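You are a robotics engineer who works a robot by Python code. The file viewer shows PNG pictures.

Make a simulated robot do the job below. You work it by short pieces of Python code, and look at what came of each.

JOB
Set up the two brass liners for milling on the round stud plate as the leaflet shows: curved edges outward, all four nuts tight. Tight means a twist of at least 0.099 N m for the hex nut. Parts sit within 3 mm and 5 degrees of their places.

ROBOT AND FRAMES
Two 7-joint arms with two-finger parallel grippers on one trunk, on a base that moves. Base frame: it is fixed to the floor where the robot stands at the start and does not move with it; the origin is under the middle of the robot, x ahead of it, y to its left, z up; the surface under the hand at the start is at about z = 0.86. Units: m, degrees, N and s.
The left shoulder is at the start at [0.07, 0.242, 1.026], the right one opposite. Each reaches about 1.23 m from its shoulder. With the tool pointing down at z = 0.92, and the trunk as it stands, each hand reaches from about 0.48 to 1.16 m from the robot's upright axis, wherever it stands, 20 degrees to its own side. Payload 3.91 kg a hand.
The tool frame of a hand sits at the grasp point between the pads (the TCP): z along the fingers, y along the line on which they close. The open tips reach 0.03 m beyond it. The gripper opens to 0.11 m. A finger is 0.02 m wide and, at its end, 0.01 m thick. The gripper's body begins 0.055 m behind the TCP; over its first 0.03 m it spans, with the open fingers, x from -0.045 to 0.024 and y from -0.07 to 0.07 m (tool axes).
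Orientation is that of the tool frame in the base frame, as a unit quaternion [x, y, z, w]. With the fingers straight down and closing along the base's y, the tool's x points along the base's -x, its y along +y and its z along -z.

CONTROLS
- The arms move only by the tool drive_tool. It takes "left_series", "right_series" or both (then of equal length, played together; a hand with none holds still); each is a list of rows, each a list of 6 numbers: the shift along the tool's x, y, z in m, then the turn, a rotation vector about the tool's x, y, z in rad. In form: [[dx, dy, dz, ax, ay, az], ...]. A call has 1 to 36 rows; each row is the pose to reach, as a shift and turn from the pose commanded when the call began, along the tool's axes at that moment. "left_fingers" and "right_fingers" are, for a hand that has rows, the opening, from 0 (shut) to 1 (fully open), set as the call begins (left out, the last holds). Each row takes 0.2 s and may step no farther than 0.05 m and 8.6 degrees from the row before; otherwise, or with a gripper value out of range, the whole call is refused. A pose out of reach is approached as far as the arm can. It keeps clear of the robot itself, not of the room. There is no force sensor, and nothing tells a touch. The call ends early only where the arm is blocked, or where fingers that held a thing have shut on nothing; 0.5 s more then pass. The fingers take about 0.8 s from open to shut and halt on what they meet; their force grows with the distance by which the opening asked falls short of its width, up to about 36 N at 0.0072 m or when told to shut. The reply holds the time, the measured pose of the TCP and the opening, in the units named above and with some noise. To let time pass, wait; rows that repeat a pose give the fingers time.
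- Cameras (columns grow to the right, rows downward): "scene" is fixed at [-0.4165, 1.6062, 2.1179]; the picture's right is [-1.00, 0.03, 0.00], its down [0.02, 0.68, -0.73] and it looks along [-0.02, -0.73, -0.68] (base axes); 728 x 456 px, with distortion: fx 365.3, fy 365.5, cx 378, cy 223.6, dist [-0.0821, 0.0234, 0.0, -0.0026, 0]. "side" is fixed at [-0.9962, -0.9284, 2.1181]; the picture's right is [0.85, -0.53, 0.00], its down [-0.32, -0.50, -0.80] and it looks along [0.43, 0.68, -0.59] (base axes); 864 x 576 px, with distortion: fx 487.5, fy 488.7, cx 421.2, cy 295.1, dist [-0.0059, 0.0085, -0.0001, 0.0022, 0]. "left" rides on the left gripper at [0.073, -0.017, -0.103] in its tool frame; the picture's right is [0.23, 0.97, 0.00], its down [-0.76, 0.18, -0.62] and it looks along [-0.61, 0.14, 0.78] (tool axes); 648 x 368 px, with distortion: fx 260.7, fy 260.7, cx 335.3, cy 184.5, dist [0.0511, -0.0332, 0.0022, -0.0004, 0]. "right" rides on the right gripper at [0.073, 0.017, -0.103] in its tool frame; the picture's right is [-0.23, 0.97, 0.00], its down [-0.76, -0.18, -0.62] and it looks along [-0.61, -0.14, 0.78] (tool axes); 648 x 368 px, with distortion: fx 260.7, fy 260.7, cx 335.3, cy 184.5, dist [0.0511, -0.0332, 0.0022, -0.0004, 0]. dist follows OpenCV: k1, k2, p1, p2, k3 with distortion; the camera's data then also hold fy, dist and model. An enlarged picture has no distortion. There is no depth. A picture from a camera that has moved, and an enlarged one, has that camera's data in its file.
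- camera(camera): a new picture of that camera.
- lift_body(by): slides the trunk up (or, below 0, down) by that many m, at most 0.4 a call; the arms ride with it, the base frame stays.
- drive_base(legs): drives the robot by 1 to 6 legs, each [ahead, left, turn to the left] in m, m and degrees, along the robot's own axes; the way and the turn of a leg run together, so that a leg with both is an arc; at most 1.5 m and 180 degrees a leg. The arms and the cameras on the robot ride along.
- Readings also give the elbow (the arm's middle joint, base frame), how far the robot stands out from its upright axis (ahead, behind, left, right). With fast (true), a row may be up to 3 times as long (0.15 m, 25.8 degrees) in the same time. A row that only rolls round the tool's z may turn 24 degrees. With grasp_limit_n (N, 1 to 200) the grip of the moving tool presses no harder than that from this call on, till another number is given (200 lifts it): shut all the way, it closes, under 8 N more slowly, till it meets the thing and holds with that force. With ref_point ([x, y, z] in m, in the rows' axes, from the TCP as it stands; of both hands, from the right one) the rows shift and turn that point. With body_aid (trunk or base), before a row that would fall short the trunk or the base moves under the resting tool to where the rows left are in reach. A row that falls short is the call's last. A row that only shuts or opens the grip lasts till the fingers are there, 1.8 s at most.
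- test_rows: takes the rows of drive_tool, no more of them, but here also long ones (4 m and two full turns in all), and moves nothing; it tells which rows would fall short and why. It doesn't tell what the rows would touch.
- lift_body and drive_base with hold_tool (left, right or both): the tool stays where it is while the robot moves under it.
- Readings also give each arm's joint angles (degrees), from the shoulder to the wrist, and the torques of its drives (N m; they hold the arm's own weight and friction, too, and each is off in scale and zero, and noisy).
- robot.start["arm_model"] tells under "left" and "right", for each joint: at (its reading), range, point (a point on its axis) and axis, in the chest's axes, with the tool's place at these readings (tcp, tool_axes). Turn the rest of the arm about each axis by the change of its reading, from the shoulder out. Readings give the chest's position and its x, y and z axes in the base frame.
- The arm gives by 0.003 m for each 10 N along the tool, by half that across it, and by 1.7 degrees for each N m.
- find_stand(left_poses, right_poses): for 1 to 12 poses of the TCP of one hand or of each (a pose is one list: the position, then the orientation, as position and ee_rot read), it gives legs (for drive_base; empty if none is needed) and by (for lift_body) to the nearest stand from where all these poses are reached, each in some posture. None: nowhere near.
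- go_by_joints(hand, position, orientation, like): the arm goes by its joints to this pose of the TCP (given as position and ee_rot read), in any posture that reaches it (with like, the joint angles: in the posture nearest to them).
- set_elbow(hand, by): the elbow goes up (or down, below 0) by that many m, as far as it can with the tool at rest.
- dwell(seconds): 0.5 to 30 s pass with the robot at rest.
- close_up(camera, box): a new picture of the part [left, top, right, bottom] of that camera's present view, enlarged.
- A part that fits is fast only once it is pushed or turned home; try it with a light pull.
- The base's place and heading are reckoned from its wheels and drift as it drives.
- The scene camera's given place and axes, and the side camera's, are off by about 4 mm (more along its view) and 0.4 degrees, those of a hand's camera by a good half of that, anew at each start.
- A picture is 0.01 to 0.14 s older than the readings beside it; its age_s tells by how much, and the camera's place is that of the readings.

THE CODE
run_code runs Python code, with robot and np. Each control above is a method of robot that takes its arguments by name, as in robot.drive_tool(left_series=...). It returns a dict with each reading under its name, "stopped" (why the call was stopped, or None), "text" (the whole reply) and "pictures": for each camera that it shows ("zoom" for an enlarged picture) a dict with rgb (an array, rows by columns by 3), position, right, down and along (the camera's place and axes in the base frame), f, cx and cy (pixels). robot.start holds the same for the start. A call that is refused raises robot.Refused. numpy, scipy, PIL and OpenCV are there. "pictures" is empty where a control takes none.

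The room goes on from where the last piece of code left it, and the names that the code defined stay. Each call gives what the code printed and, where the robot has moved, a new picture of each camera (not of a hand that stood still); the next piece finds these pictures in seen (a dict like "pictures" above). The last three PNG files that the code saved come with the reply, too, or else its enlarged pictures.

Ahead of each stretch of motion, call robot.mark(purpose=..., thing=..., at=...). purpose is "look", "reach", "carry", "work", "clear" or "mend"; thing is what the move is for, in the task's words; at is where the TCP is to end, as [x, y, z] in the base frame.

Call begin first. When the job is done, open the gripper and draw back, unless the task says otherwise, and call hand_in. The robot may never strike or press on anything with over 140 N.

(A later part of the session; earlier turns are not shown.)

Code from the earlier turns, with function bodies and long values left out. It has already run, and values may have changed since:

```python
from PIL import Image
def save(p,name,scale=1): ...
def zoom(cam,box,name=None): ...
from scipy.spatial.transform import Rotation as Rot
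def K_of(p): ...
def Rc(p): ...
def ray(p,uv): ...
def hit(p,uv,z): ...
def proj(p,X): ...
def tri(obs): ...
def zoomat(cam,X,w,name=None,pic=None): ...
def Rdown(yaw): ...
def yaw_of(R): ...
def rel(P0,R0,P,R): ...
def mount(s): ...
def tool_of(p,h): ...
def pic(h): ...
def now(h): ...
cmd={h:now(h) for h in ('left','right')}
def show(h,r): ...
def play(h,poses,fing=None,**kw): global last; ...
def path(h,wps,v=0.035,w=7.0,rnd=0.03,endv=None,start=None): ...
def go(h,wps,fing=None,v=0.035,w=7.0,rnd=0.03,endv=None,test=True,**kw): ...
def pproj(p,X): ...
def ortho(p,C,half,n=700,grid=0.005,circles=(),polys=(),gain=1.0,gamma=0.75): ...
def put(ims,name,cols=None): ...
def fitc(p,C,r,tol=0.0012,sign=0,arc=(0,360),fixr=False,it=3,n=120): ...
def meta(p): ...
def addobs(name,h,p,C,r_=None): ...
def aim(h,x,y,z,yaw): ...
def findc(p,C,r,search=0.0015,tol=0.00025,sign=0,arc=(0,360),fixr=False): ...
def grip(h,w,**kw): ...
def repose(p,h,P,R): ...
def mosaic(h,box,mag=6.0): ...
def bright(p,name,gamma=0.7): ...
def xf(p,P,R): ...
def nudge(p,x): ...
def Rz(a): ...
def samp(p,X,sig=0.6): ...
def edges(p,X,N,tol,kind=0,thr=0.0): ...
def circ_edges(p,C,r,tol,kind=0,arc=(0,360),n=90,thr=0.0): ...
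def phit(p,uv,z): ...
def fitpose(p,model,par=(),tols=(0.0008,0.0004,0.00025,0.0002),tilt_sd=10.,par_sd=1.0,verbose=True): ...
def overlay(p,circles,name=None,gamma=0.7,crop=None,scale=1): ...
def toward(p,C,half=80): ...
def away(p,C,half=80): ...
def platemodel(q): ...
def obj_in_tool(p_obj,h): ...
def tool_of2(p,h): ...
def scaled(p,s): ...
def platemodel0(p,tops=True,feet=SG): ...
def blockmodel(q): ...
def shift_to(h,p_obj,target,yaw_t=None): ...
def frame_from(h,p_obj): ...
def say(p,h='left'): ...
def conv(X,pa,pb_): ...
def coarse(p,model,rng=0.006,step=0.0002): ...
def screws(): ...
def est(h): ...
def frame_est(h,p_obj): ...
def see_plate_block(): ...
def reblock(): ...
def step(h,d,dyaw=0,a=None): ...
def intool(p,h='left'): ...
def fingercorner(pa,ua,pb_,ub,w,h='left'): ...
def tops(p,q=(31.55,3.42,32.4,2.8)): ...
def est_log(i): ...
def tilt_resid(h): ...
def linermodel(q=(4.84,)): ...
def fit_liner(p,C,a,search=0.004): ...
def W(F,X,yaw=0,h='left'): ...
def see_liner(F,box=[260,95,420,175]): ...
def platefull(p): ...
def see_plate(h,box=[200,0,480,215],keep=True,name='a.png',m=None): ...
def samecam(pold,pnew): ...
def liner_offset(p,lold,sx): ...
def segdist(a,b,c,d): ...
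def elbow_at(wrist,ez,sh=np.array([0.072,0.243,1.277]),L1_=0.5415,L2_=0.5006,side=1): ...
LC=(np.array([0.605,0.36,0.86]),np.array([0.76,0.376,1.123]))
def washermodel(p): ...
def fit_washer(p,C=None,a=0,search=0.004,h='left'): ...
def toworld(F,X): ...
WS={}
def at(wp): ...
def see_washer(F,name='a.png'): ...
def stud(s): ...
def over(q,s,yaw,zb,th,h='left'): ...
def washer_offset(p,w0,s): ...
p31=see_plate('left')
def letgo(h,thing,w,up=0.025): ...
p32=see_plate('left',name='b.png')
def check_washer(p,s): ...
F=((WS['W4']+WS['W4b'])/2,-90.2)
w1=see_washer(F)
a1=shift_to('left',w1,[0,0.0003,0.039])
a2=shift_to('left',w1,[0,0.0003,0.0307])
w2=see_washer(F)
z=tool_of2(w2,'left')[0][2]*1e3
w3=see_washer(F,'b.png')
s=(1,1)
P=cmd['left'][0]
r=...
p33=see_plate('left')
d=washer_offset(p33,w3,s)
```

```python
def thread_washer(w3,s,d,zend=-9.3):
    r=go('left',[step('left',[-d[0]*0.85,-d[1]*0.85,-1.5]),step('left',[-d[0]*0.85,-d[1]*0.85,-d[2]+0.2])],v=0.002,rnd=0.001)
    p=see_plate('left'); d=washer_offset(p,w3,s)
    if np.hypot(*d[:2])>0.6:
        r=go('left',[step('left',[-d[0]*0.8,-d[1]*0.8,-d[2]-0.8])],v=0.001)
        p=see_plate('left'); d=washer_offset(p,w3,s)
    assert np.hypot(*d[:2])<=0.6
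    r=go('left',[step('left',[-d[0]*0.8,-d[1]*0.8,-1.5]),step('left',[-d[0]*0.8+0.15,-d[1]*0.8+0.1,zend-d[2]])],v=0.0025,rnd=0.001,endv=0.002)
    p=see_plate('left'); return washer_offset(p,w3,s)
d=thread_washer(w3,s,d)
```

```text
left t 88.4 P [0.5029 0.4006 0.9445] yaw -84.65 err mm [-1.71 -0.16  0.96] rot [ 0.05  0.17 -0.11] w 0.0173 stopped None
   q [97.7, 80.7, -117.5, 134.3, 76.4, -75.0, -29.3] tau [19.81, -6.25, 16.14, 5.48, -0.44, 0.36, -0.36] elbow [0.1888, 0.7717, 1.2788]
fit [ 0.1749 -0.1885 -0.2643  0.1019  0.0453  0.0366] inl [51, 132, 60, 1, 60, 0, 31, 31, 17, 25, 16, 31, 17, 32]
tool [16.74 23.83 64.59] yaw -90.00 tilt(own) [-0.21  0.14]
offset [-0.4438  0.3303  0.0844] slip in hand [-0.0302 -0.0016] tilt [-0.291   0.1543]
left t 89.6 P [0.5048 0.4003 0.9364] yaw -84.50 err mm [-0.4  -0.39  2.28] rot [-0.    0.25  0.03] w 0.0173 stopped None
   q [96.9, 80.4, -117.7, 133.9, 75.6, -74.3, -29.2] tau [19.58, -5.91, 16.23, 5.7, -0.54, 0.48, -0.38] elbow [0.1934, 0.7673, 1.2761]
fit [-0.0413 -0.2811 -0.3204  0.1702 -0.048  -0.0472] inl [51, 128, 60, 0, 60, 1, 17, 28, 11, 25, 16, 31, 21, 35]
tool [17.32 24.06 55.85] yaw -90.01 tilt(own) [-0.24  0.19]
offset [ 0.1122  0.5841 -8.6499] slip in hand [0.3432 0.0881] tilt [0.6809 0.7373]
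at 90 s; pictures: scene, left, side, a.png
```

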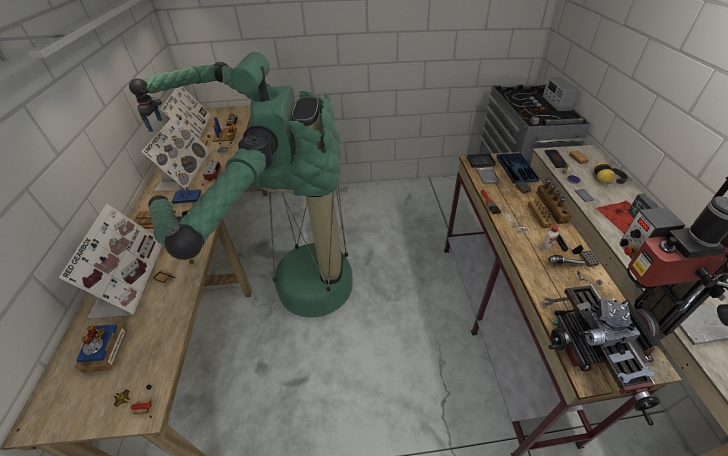

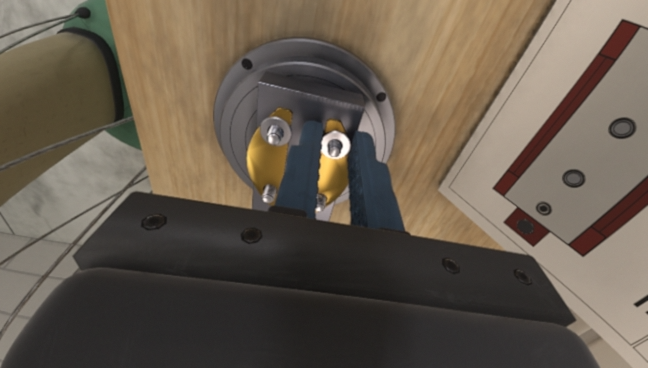

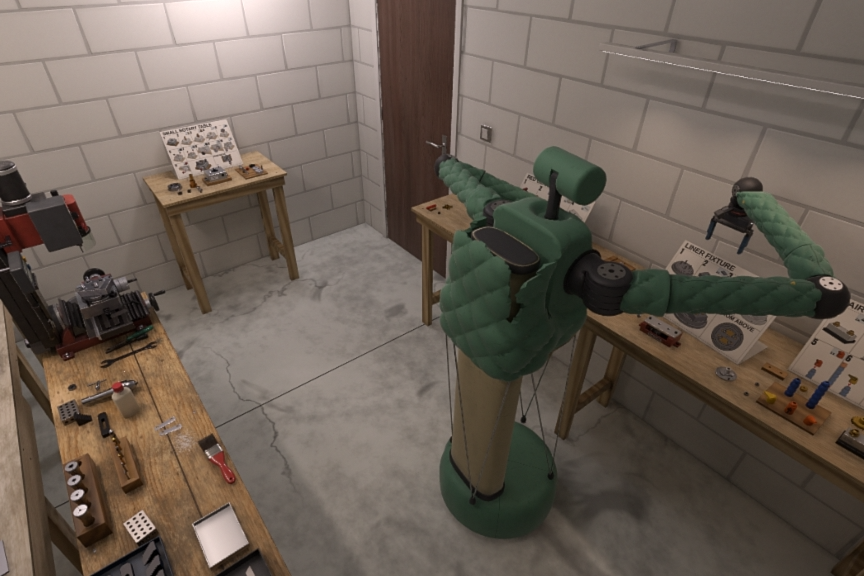

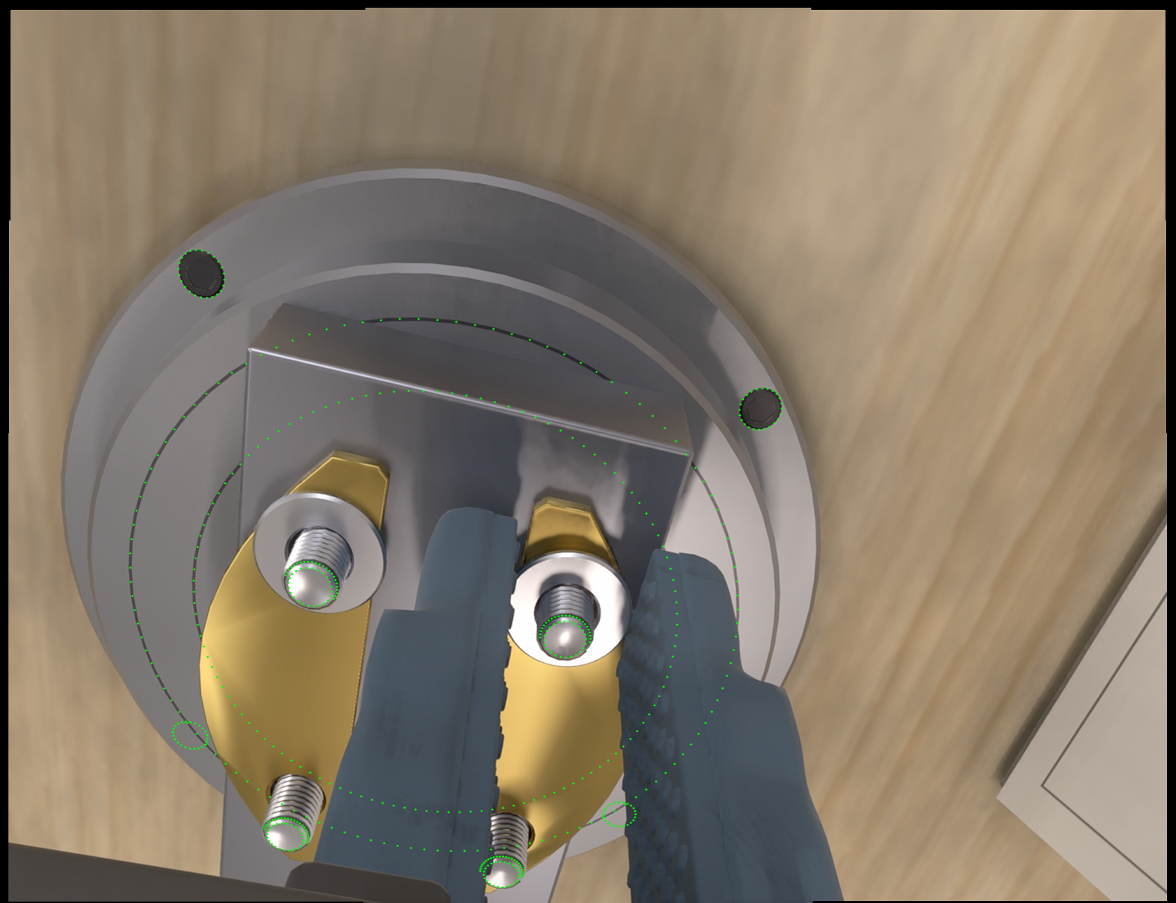

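```python
for n in ('W1','W2'):
    wr=WS[n]+[0,0,0.22]; print(n,segdist(wr,elbow_at(wr,1.27),np.array([0.613,0.363,0.86]),LC[1]))
r=letgo('left','second washer',0.0245)
p34=see_plate('left',name='b.png'); check_washer(p34,s)
F=((WS['W1']+WS['W1b'])/2+[-0.0015,0,0],-90.2)
robot.mark(purpose='reach',thing='third washer',at=at(W(F,[0,0,30.3])))
r=go('left',[(0.525,0.372,0.972,-85.5),(0.70,0.215,0.968,-89.5),W(F,[0,0,62]),W(F,[0,0,41])],fing=0.028,rnd=0.025,endv=0.003)
w1=see_washer(F)
```

```text
W1 0.10766956880204788
W2 0.08936682204796012
left t 90.8 P [0.5034 0.3993 0.9607] yaw -84.58 err mm [-1.73 -1.33  1.58] rot [-0.01  0.28 -0.04] w 0.0243 stopped None
   q [98.3, 81.2, -115.7, 134.8, 78.0, -76.7, -29.8] tau [19.04, -7.51, 16.29, 4.52, -0.45, 0.39, -0.37] elbow [0.1845, 0.7721, 1.2763]
fit [ 0.1291  0.0412  0.0934  0.1275 -0.0112  0.0352] inl [83, 133, 60, 4, 60, 2, 27, 20, 20, 31, 21, 28, 12, 13]
tool [16.98 23.74 81.19] yaw -89.96 tilt(own) [-0.25  0.1 ]
fit [ 0.0102 -0.2861 -0.5484 -0.0003 -0.0001  0.0001] inl [120, 62, 6, 38]
tool [-0.11  0.92 56.64] yaw -89.96 tilt(own) [-0.25  0.1 ]
washer top at [17.0898 22.8161 24.5484]
left t 94.6 P [0.7562 0.1917 0.9212] yaw -90.24 err mm [ 0.27 -0.33  3.6 ] rot [ 0.12  0.   -0.04] w 0.0281 stopped None
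   q [93.5, 43.1, -111.9, 104.7, 86.8, -70.4, -28.3] tau [42.89, -3.3, 19.03, 1.93, -0.41, 0.47, -0.42] elbow [0.4866, 0.5853, 1.2867]
fit [ 0.009  -0.0728  0.1442 -0.0002  0.0008  0.0002] inl [120, 90, 29, 40]
tool [-0.68 -0.85 42.63] yaw -0.00 tilt(own) [0.04 0.18]
at 95 s; pictures: scene, left, side, b.png, a.png
```

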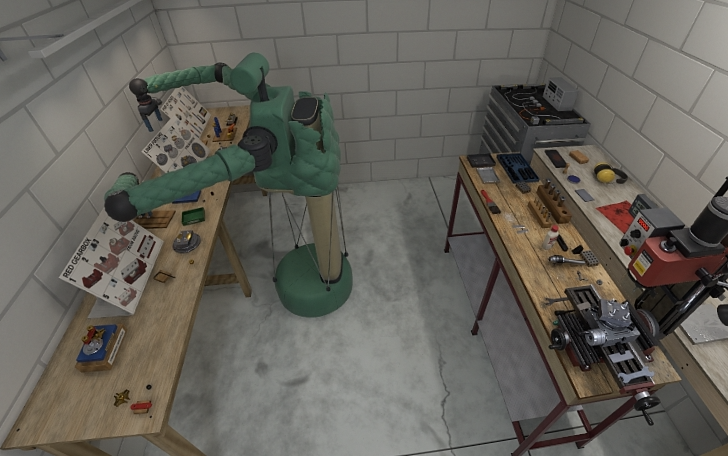

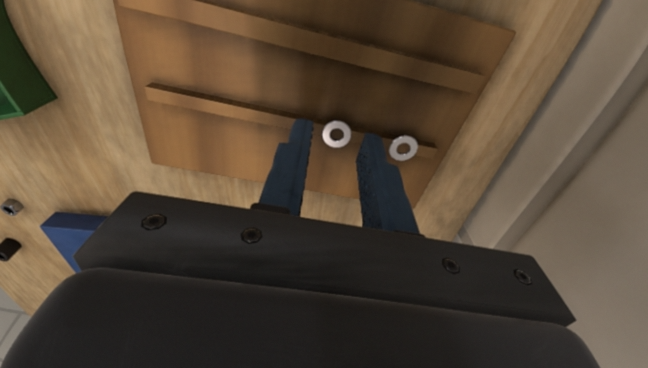

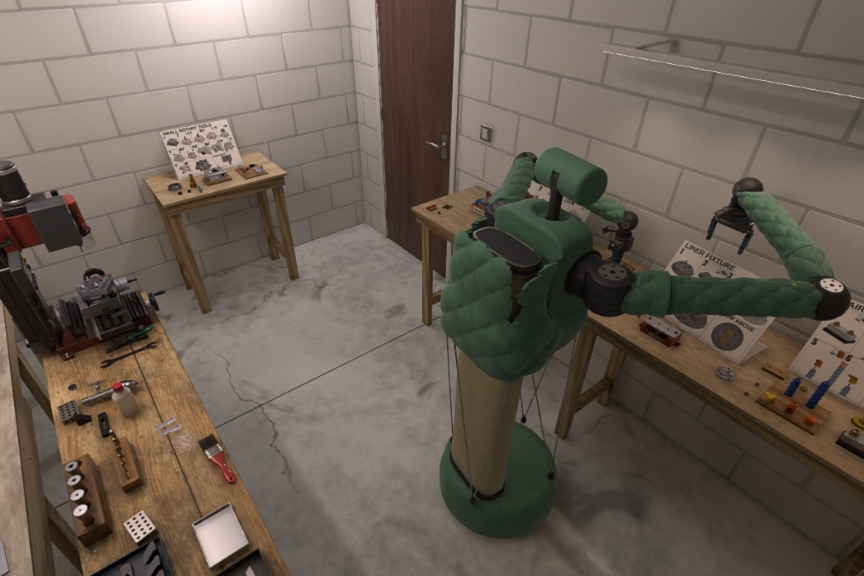

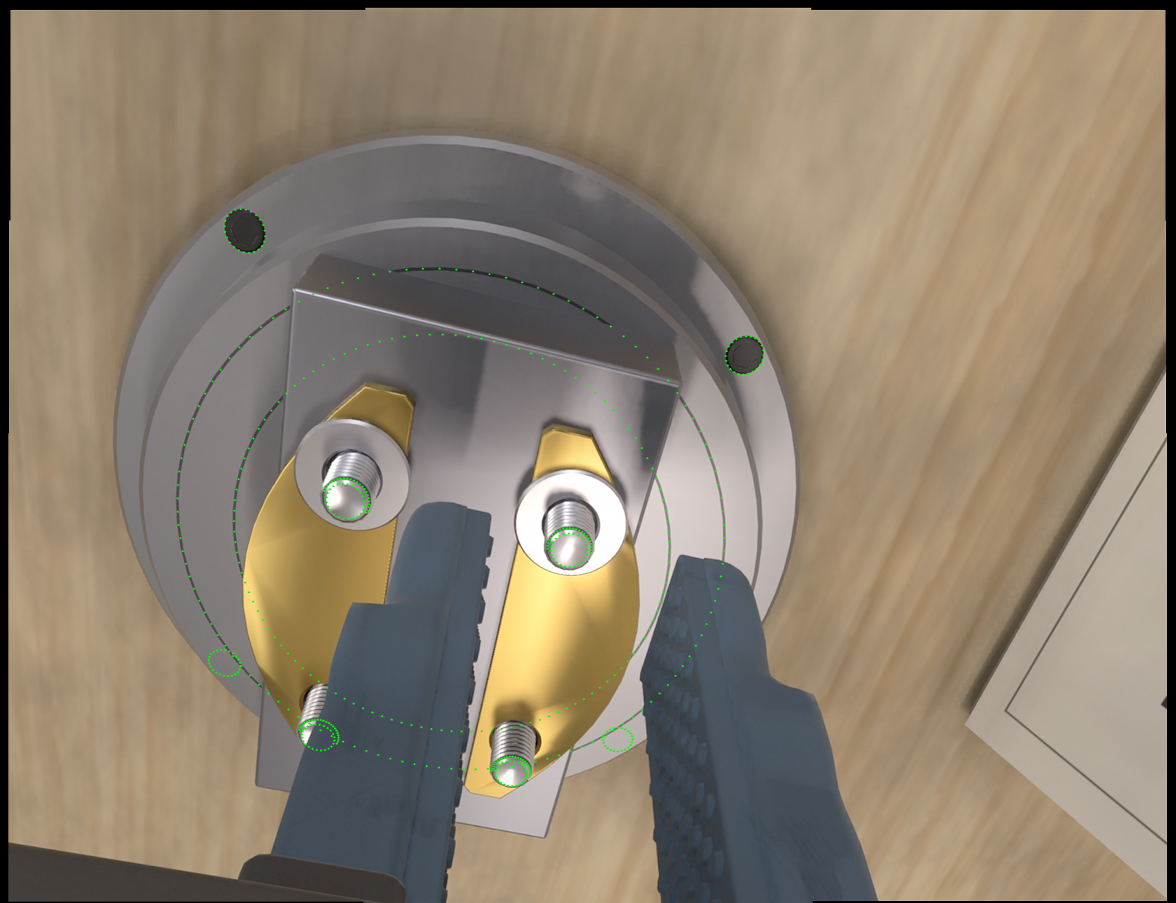

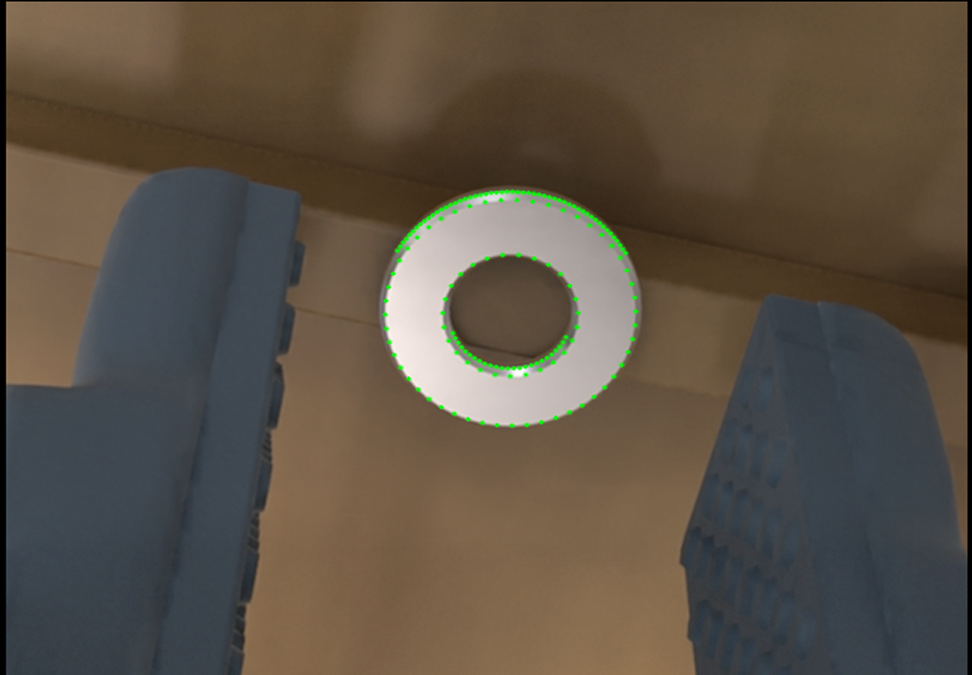

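```python
a1=shift_to('left',w1,[0,0.0,0.038]); a2=shift_to('left',w1,[0,0.0,0.0307])
r=go('left',[a1,a2],v=0.006,rnd=0.003,endv=0.0015)
w2=see_washer(F); z=tool_of2(w2,'left')[0][2]*1e3
assert z<30.95,z
r=grip('left',0.0,grasp_limit_n=12)
w3=see_washer(F,'b.png')
assert 0.017<r['left_width']<0.0185
s=(-1,-1)
robot.mark(purpose='carry',thing='third washer',at=at(over(w3,s,-90,-9.5,2)))
P=cmd['left'][0]
r=go('left',[(P[0],P[1],0.955,-90.2),(0.62,0.27,0.975,-87.5),over(w3,s,-90,28,2),over(w3,s,-90,4.5,2)],rnd=0.025,endv=0.002)
p35=see_plate('left'); d=washer_offset(p35,w3,s)
```

```text
left t 95.4 P [0.7551 0.1921 0.909 ] yaw -90.29 err mm [-1.66  0.78  3.27] rot [ 0.09  0.01 -0.09] w 0.0281 stopped None
   q [92.7, 42.9, -112.0, 104.4, 86.1, -69.8, -28.2] tau [43.45, -2.43, 19.68, 2.54, -0.49, 0.48, -0.36] elbow [0.4897, 0.5846, 1.2801]
fit [-0.163  -0.2275  0.5143 -0.0001  0.001  -0.    ] inl [119, 90, 28, 38]
tool [-0.07 -1.64 30.72] yaw -0.03 tilt(own) [-0.01  0.13]
left t 96.9 P [0.7555 0.1907 0.9096] yaw -90.17 err mm [-1.27 -0.63  3.9 ] rot [0.18 0.21 0.02] w 0.0169 stopped None
   q [92.6, 42.8, -111.9, 104.2, 86.3, -70.0, -28.4] tau [42.13, -3.53, 19.26, 1.9, -0.44, 0.41, -0.42] elbow [0.4897, 0.5846, 1.2801]
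fit [-0.2908  0.0607  0.4292  0.0011  0.001  -0.0001] inl [105, 90, 28, 36]
tool [-0.19  0.14 31.05] yaw 0.03 tilt(own) [-0.18  0.17]
Traceback (most recent call last):
  File "code64", line 8, in <module>
    assert 0.017<r['left_width']<0.0185
           ^^^^^^^^^^^^^^^^^^^^^^^^^^^^
AssertionError
at 97 s; pictures: scene, left, side, a.png, b.png
```

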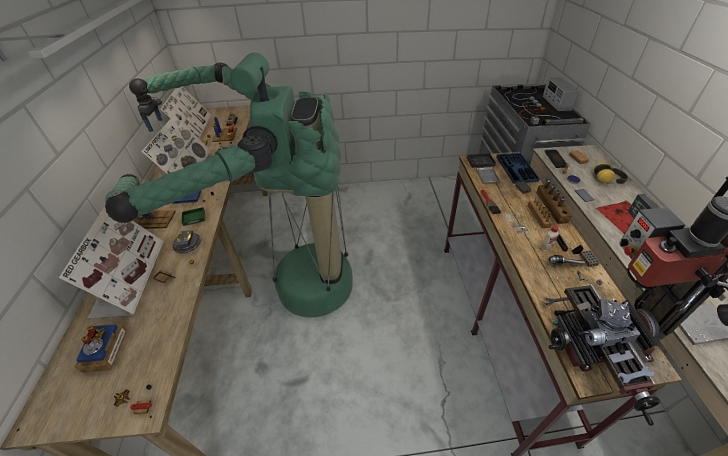

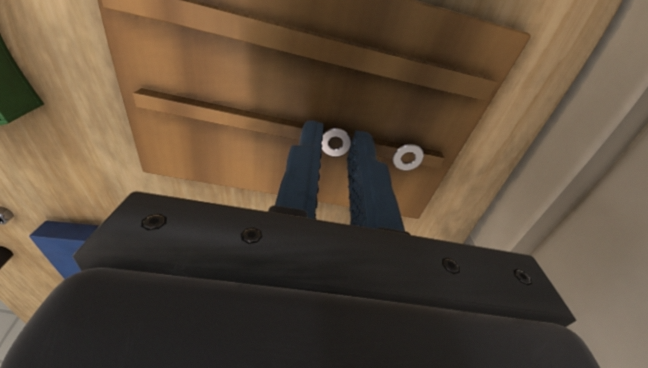

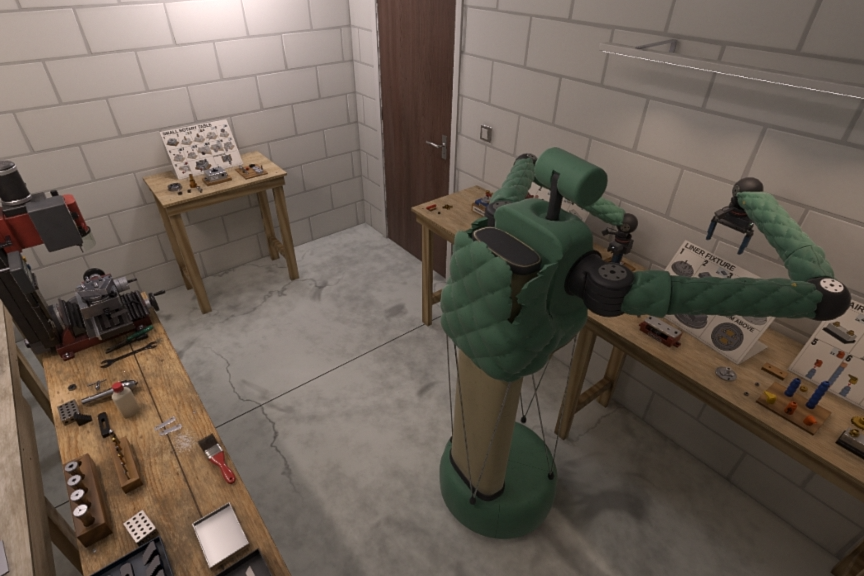

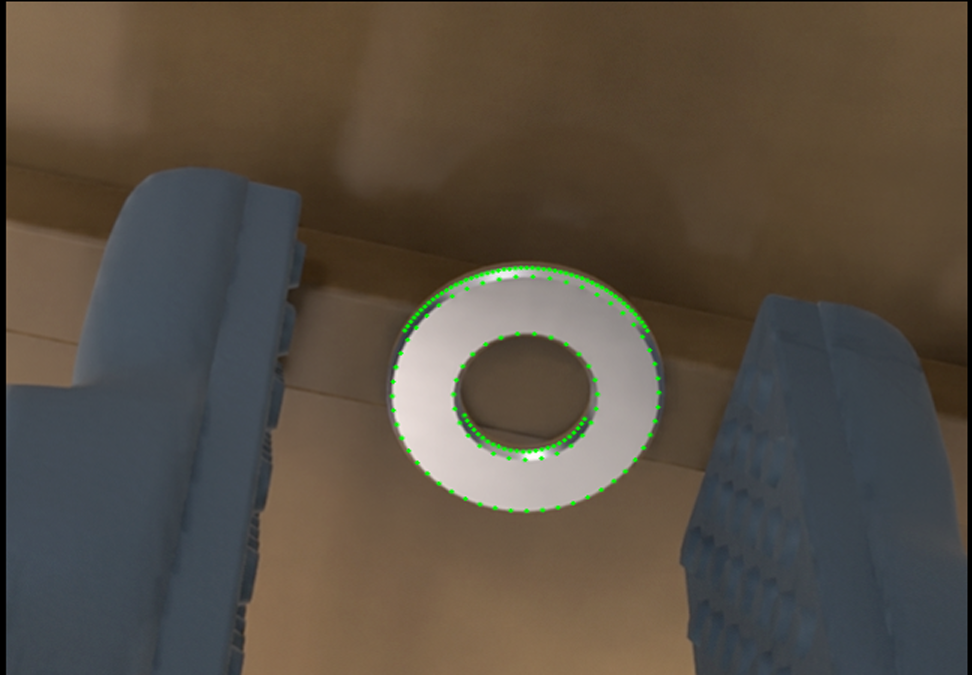

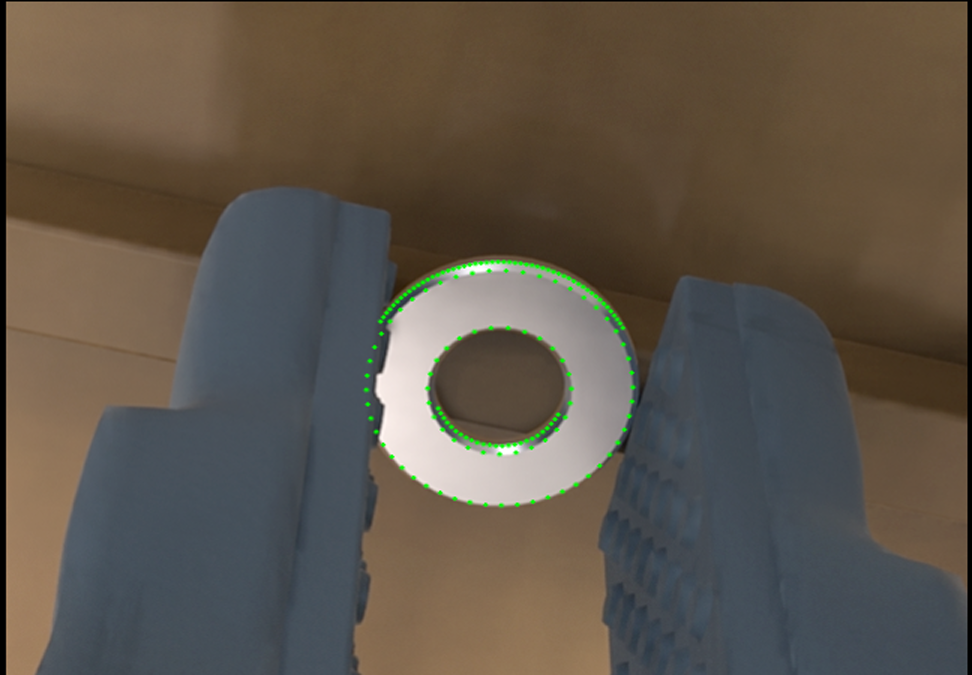

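```python
robot.mark(purpose='mend',thing='third washer',at=at(W(F,[0,0,30.3])))
P,R=cmd['left']
r=play('left',[(P,R),(P+[0.0005,0,-0.0012],R)],fing=0.022)
w2=see_washer(F)
r=grip('left',0.0,grasp_limit_n=12)
w3=see_washer(F,'b.png')
```

```text
left t 97.8 P [0.7556 0.1914 0.9074] yaw -90.26 err mm [-1.72  0.14  2.94] rot [ 0.23 -0.16 -0.06] w 0.0222 stopped None
   q [92.6, 43.0, -111.9, 104.4, 85.8, -69.8, -28.2] tau [42.02, -3.32, 18.77, 2.28, -0.39, 0.26, -0.42] elbow [0.4879, 0.5871, 1.276]
fit [-0.4012 -0.2993  0.7742  0.0004  0.0004 -0.    ] inl [117, 90, 29, 37]
tool [-0.99  0.1  30.61] yaw -0.01 tilt(own) [0.12 0.24]
left t 98.7 P [0.7562 0.1914 0.9077] yaw -90.21 err mm [-1.11  0.12  3.23] rot [ 0.1   0.1  -0.01] w 0.0174 stopped None
   q [92.5, 42.9, -111.9, 104.2, 86.1, -69.9, -28.4] tau [40.34, -3.48, 17.77, 2.35, -0.64, 0.74, -0.41] elbow [0.4886, 0.5882, 1.2786]
fit [-0.2225  0.1531  0.5526  0.0008  0.001  -0.0001] inl [102, 90, 28, 33]
tool [-1.    0.11 30.49] yaw 0.01 tilt(own) [-0.09  0.17]
at 99 s; pictures: scene, side, a.png, b.png
```

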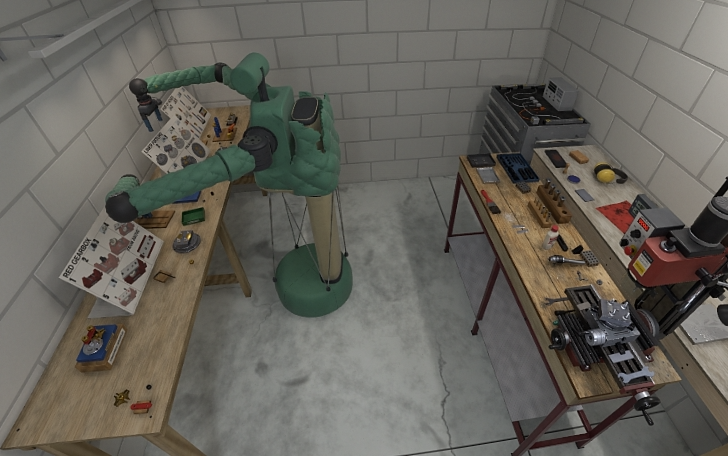

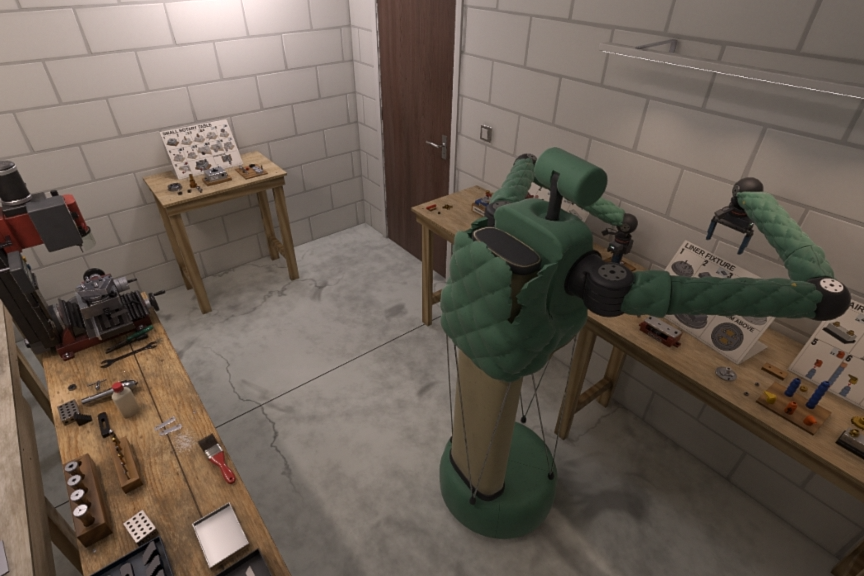

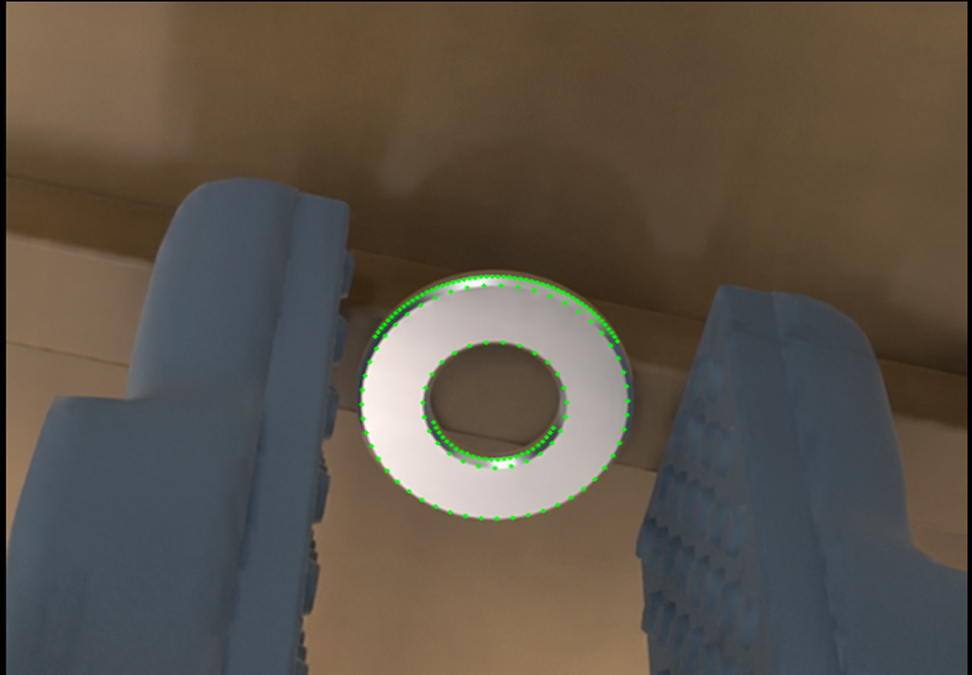

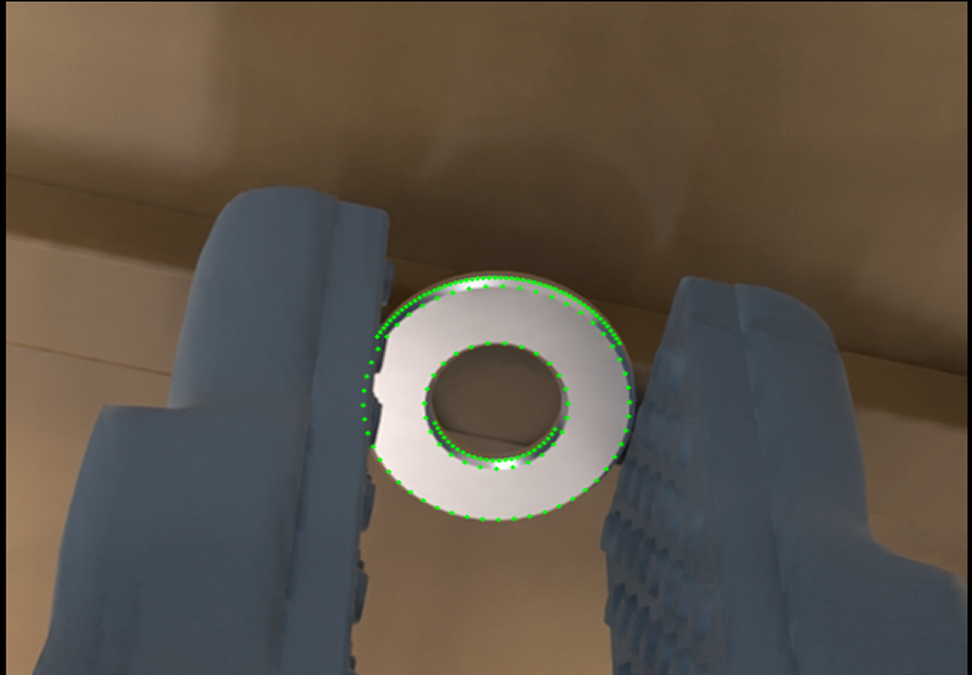

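```python
s=(-1,-1)
robot.mark(purpose='carry',thing='third washer',at=at(over(w3,s,-90,-9.5,2)))
P=cmd['left'][0]
r=go('left',[(P[0],P[1],0.955,-90.2),(0.62,0.27,0.975,-87.5),over(w3,s,-90,28,2),over(w3,s,-90,4.5,2)],rnd=0.025,endv=0.002)
p35=see_plate('left'); d=washer_offset(p35,w3,s)
```

```text
left t 102.6 P [0.4751 0.3527 0.9461] yaw -84.47 err mm [-0.05  0.94 -1.06] rot [0.03 0.02 0.06] w 0.0169 stopped None
   q [95.7, 77.7, -116.8, 139.3, 73.9, -75.4, -21.0] tau [19.62, -4.7, 14.75, 6.06, -0.51, 0.32, -0.43] elbow [0.2205, 0.7612, 1.2764]
fit [-0.0737  0.0875  0.4713  0.0628  0.1229 -0.0625] inl [71, 137, 39, 1, 0, 27, 39, 38, 22, 38, 38, 36, 9, 24]
tool [-16.82 -21.09  66.75] yaw -90.01 tilt(own) [-0.13  0.16]
offset [0.0463 0.2323 2.202 ] slip in hand [-0.0325 -0.0081] tilt [0.1977 0.2175]
at 103 s; pictures: scene, left, side, a.png
```

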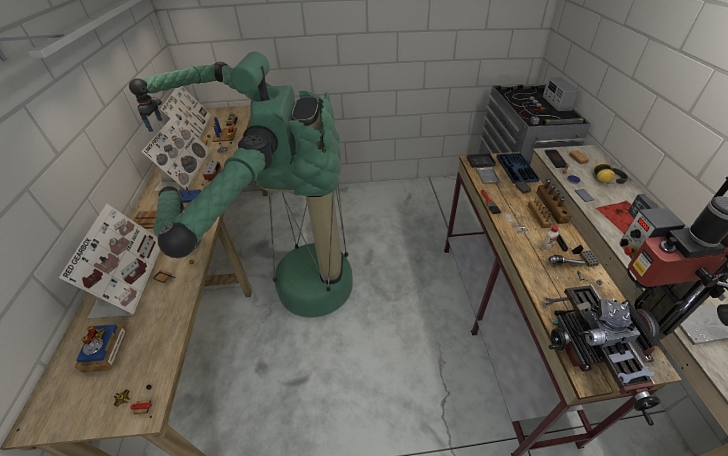

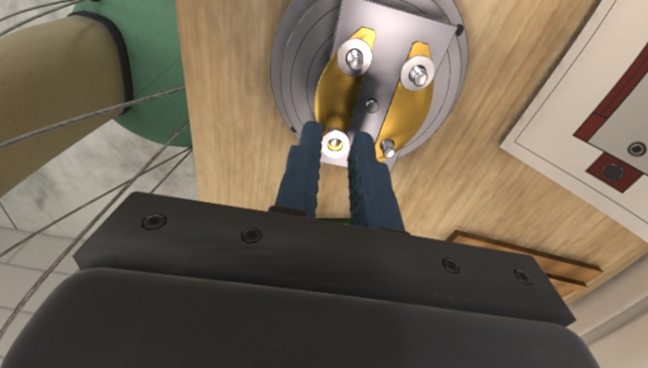

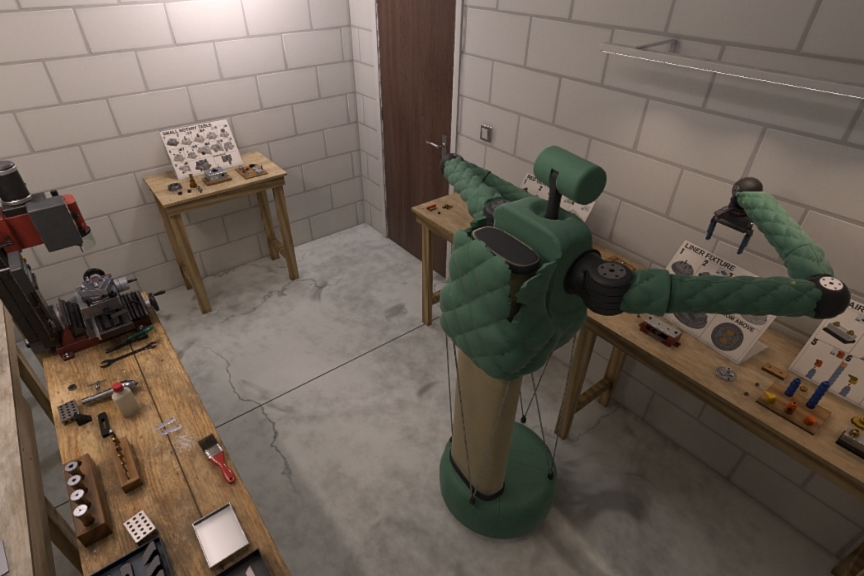

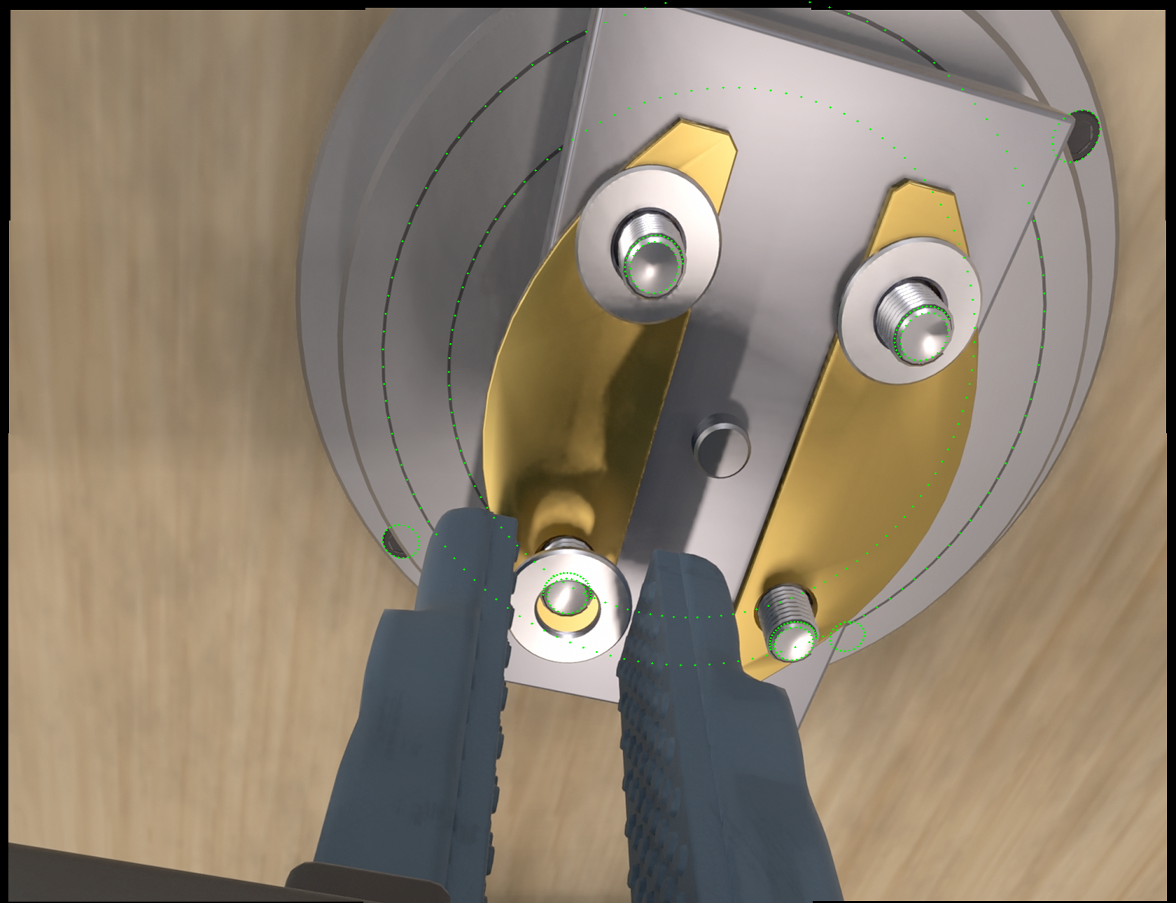

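```python
r=go('left',[step('left',[0,-0.2,-4.0])],v=0.002)
p=see_plate('left'); d=washer_offset(p,w3,s)
assert np.hypot(*d[:2])<0.8
r=go('left',[step('left',[-d[0]*0.8,-d[1]*0.8,-1.2]),step('left',[-d[0]*0.8+0.15,-d[1]*0.8,-9.4-d[2]])],v=0.0025,rnd=0.001,endv=0.002)
p=see_plate('left'); d=washer_offset(p,w3,s)
assert d[2]<-7.5
r=letgo('left','third washer',0.026)
p36=see_plate('left',name='b.png'); check_washer(p36,s)
F=(WS['W2']+[-0.001,0,0],-90.2)
robot.mark(purpose='reach',thing='fourth washer',at=at(W(F,[0,0,30.3])))
r=go('left',[(0.50,0.337,0.972,-85.5),(0.74,0.205,0.968,-89.5),W(F,[0,0,62]),W(F,[0,0,41])],rnd=0.025,endv=0.003)
w1=see_washer(F)
print('forearm axis to leaflet',segdist(est('left')[0]+[0,0,0.18],np.array(r['left_elbow']),*LC))
```

```text
left t 103.5 P [0.475  0.3514 0.9444] yaw -84.67 err mm [-0.17 -0.21  1.27] rot [ 0.05  0.16 -0.14] w 0.0169 stopped None
   q [95.4, 77.6, -116.9, 139.2, 73.6, -75.2, -20.9] tau [19.71, -4.64, 14.98, 6.33, -0.56, 0.53, -0.42] elbow [0.2217, 0.7648, 1.2763]
fit [ 0.101  -0.2853 -0.4373  0.0328  0.0691  0.0332] inl [65, 140, 39, 4, 0, 28, 38, 39, 26, 38, 39, 37, 21, 31]
tool [-16.83 -21.24  64.  ] yaw -90.01 tilt(own) [-0.14  0.15]
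offset [ 0.0264  0.0738 -0.5493] slip in hand [-0.0273 -0.0061] tilt [ 0.2532 -0.0439]
left t 104.6 P [0.4741 0.351  0.9378] yaw -84.65 err mm [-1.2  -0.51  3.54] rot [ 0.13  0.11 -0.12] w 0.0178 stopped None
   q [94.8, 77.1, -117.0, 139.0, 72.9, -74.8, -20.5] tau [17.26, -6.22, 13.02, 5.76, -0.15, 1.03, -0.46] elbow [0.2212, 0.7621, 1.275]
fit [-0.2076  0.1875  0.6778  0.1405  0.0108  0.0019] inl [64, 138, 36, 3, 0, 27, 38, 38, 26, 36, 39, 36, 21, 31]
tool [-16.87 -22.42  58.56] yaw -90.03 tilt(own) [-0.05  0.29]
offset [ 0.0403 -1.0207 -5.9865] slip in hand [0.9974 1.1027] tilt [-1.4874  0.291 ]
Traceback (most recent call last):
  File "code67", line 7, in <module>
    assert d[2]<-7.5
           ^^^^^^^^^
AssertionError
at 105 s; pictures: scene, left, side, a.png
```

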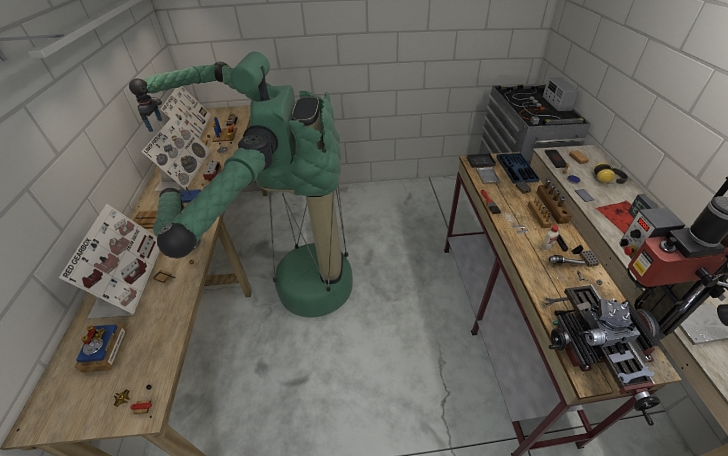

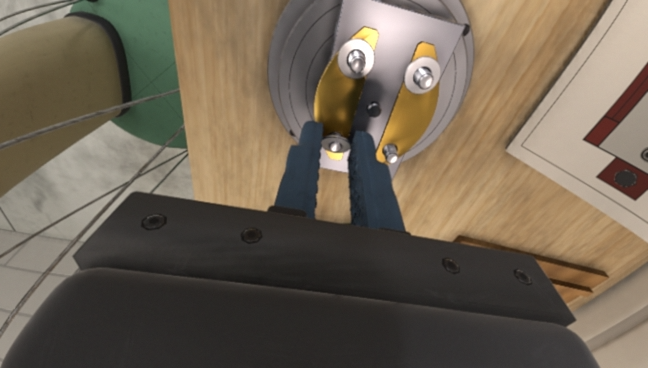

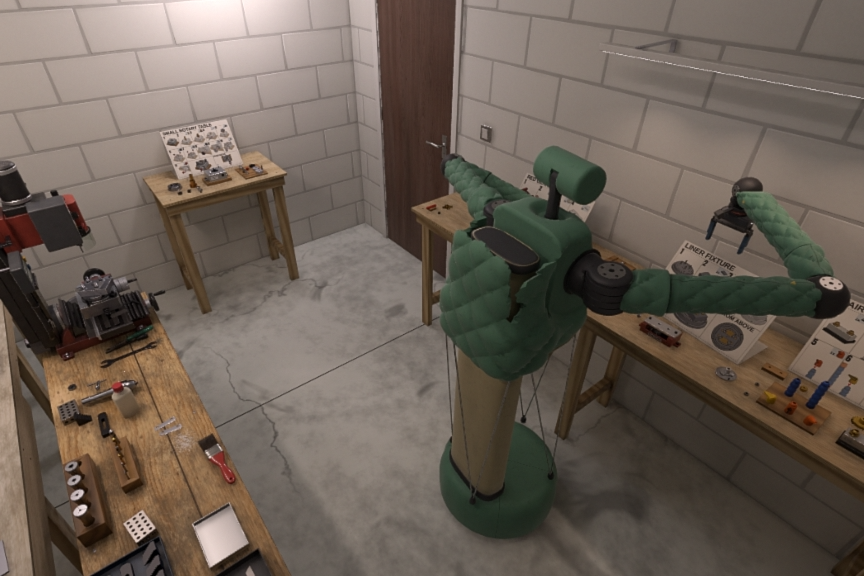

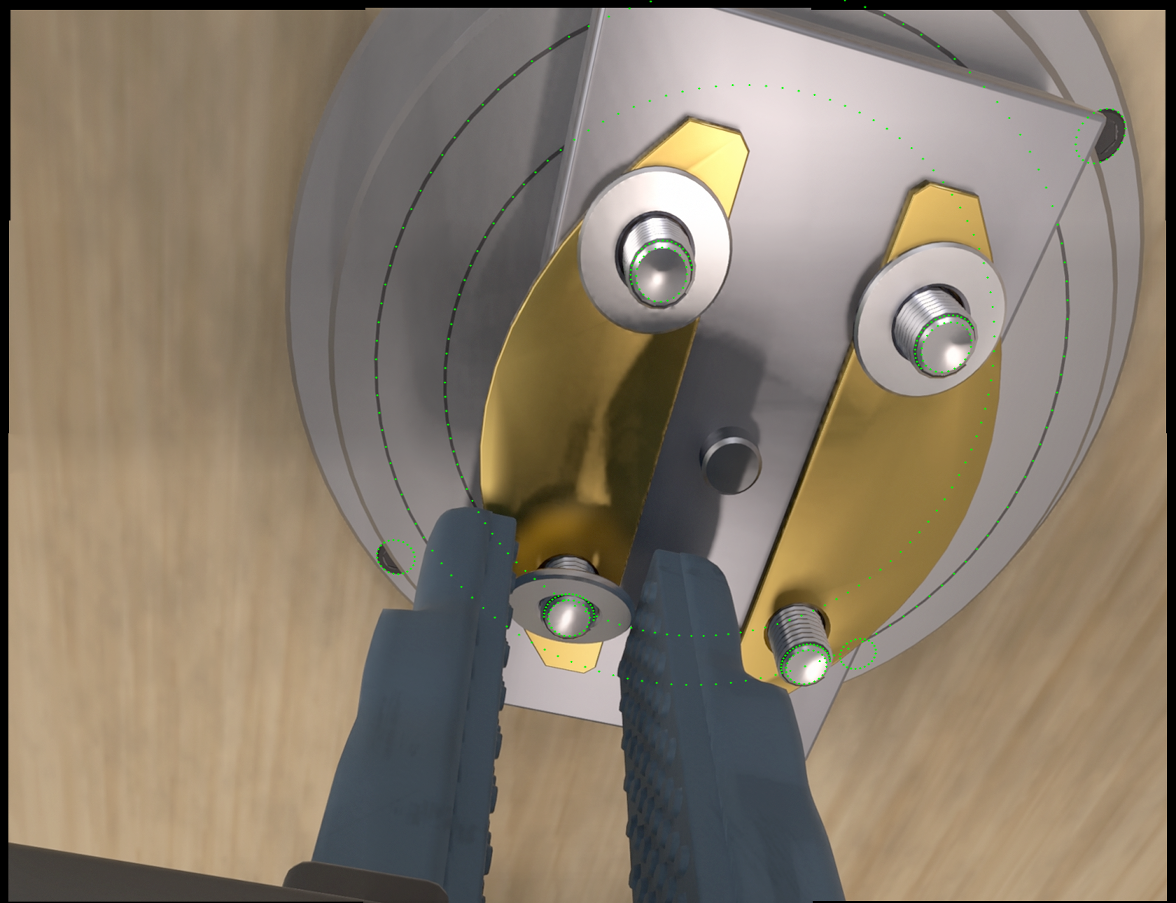

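```python
pj=p
im=(255*(pj['rgb']/255.)**0.7).astype('uint8')[760:960,690:940]; Image.fromarray(im).resize((1250,1000),Image.BICUBIC).save('a.png')
best=None
for tilt in (18,22,26,30):
    for z in (0.027,0.028,0.029,0.030):
        C=np.r_[stud(s)[:2],z]; q=xf(pj,C,Rot.from_euler('x',tilt,degrees=True))
        a=np.radians(np.arange(0,360,5)); uv=pproj(q,0.00861*np.c_[np.cos(a),np.sin(a),0*a])
        print(tilt,z,((uv[:,1].min()-760)*5).round(),((uv[:,1].max()-760)*5).round(),end=' | ')
    print()
```

```text
18 0.027 159.0 775.0 | 18 0.028 184.0 801.0 | 18 0.029 210.0 827.0 | 18 0.03 235.0 854.0 | 
22 0.027 182.0 754.0 | 22 0.028 207.0 779.0 | 22 0.029 233.0 805.0 | 22 0.03 259.0 832.0 | 
26 0.027 206.0 731.0 | 26 0.028 232.0 757.0 | 26 0.029 257.0 782.0 | 26 0.03 284.0 809.0 | 
30 0.027 231.0 707.0 | 30 0.028 257.0 733.0 | 30 0.029 283.0 759.0 | 30 0.03 309.0 785.0 |
at 105 s; pictures: a.png
```

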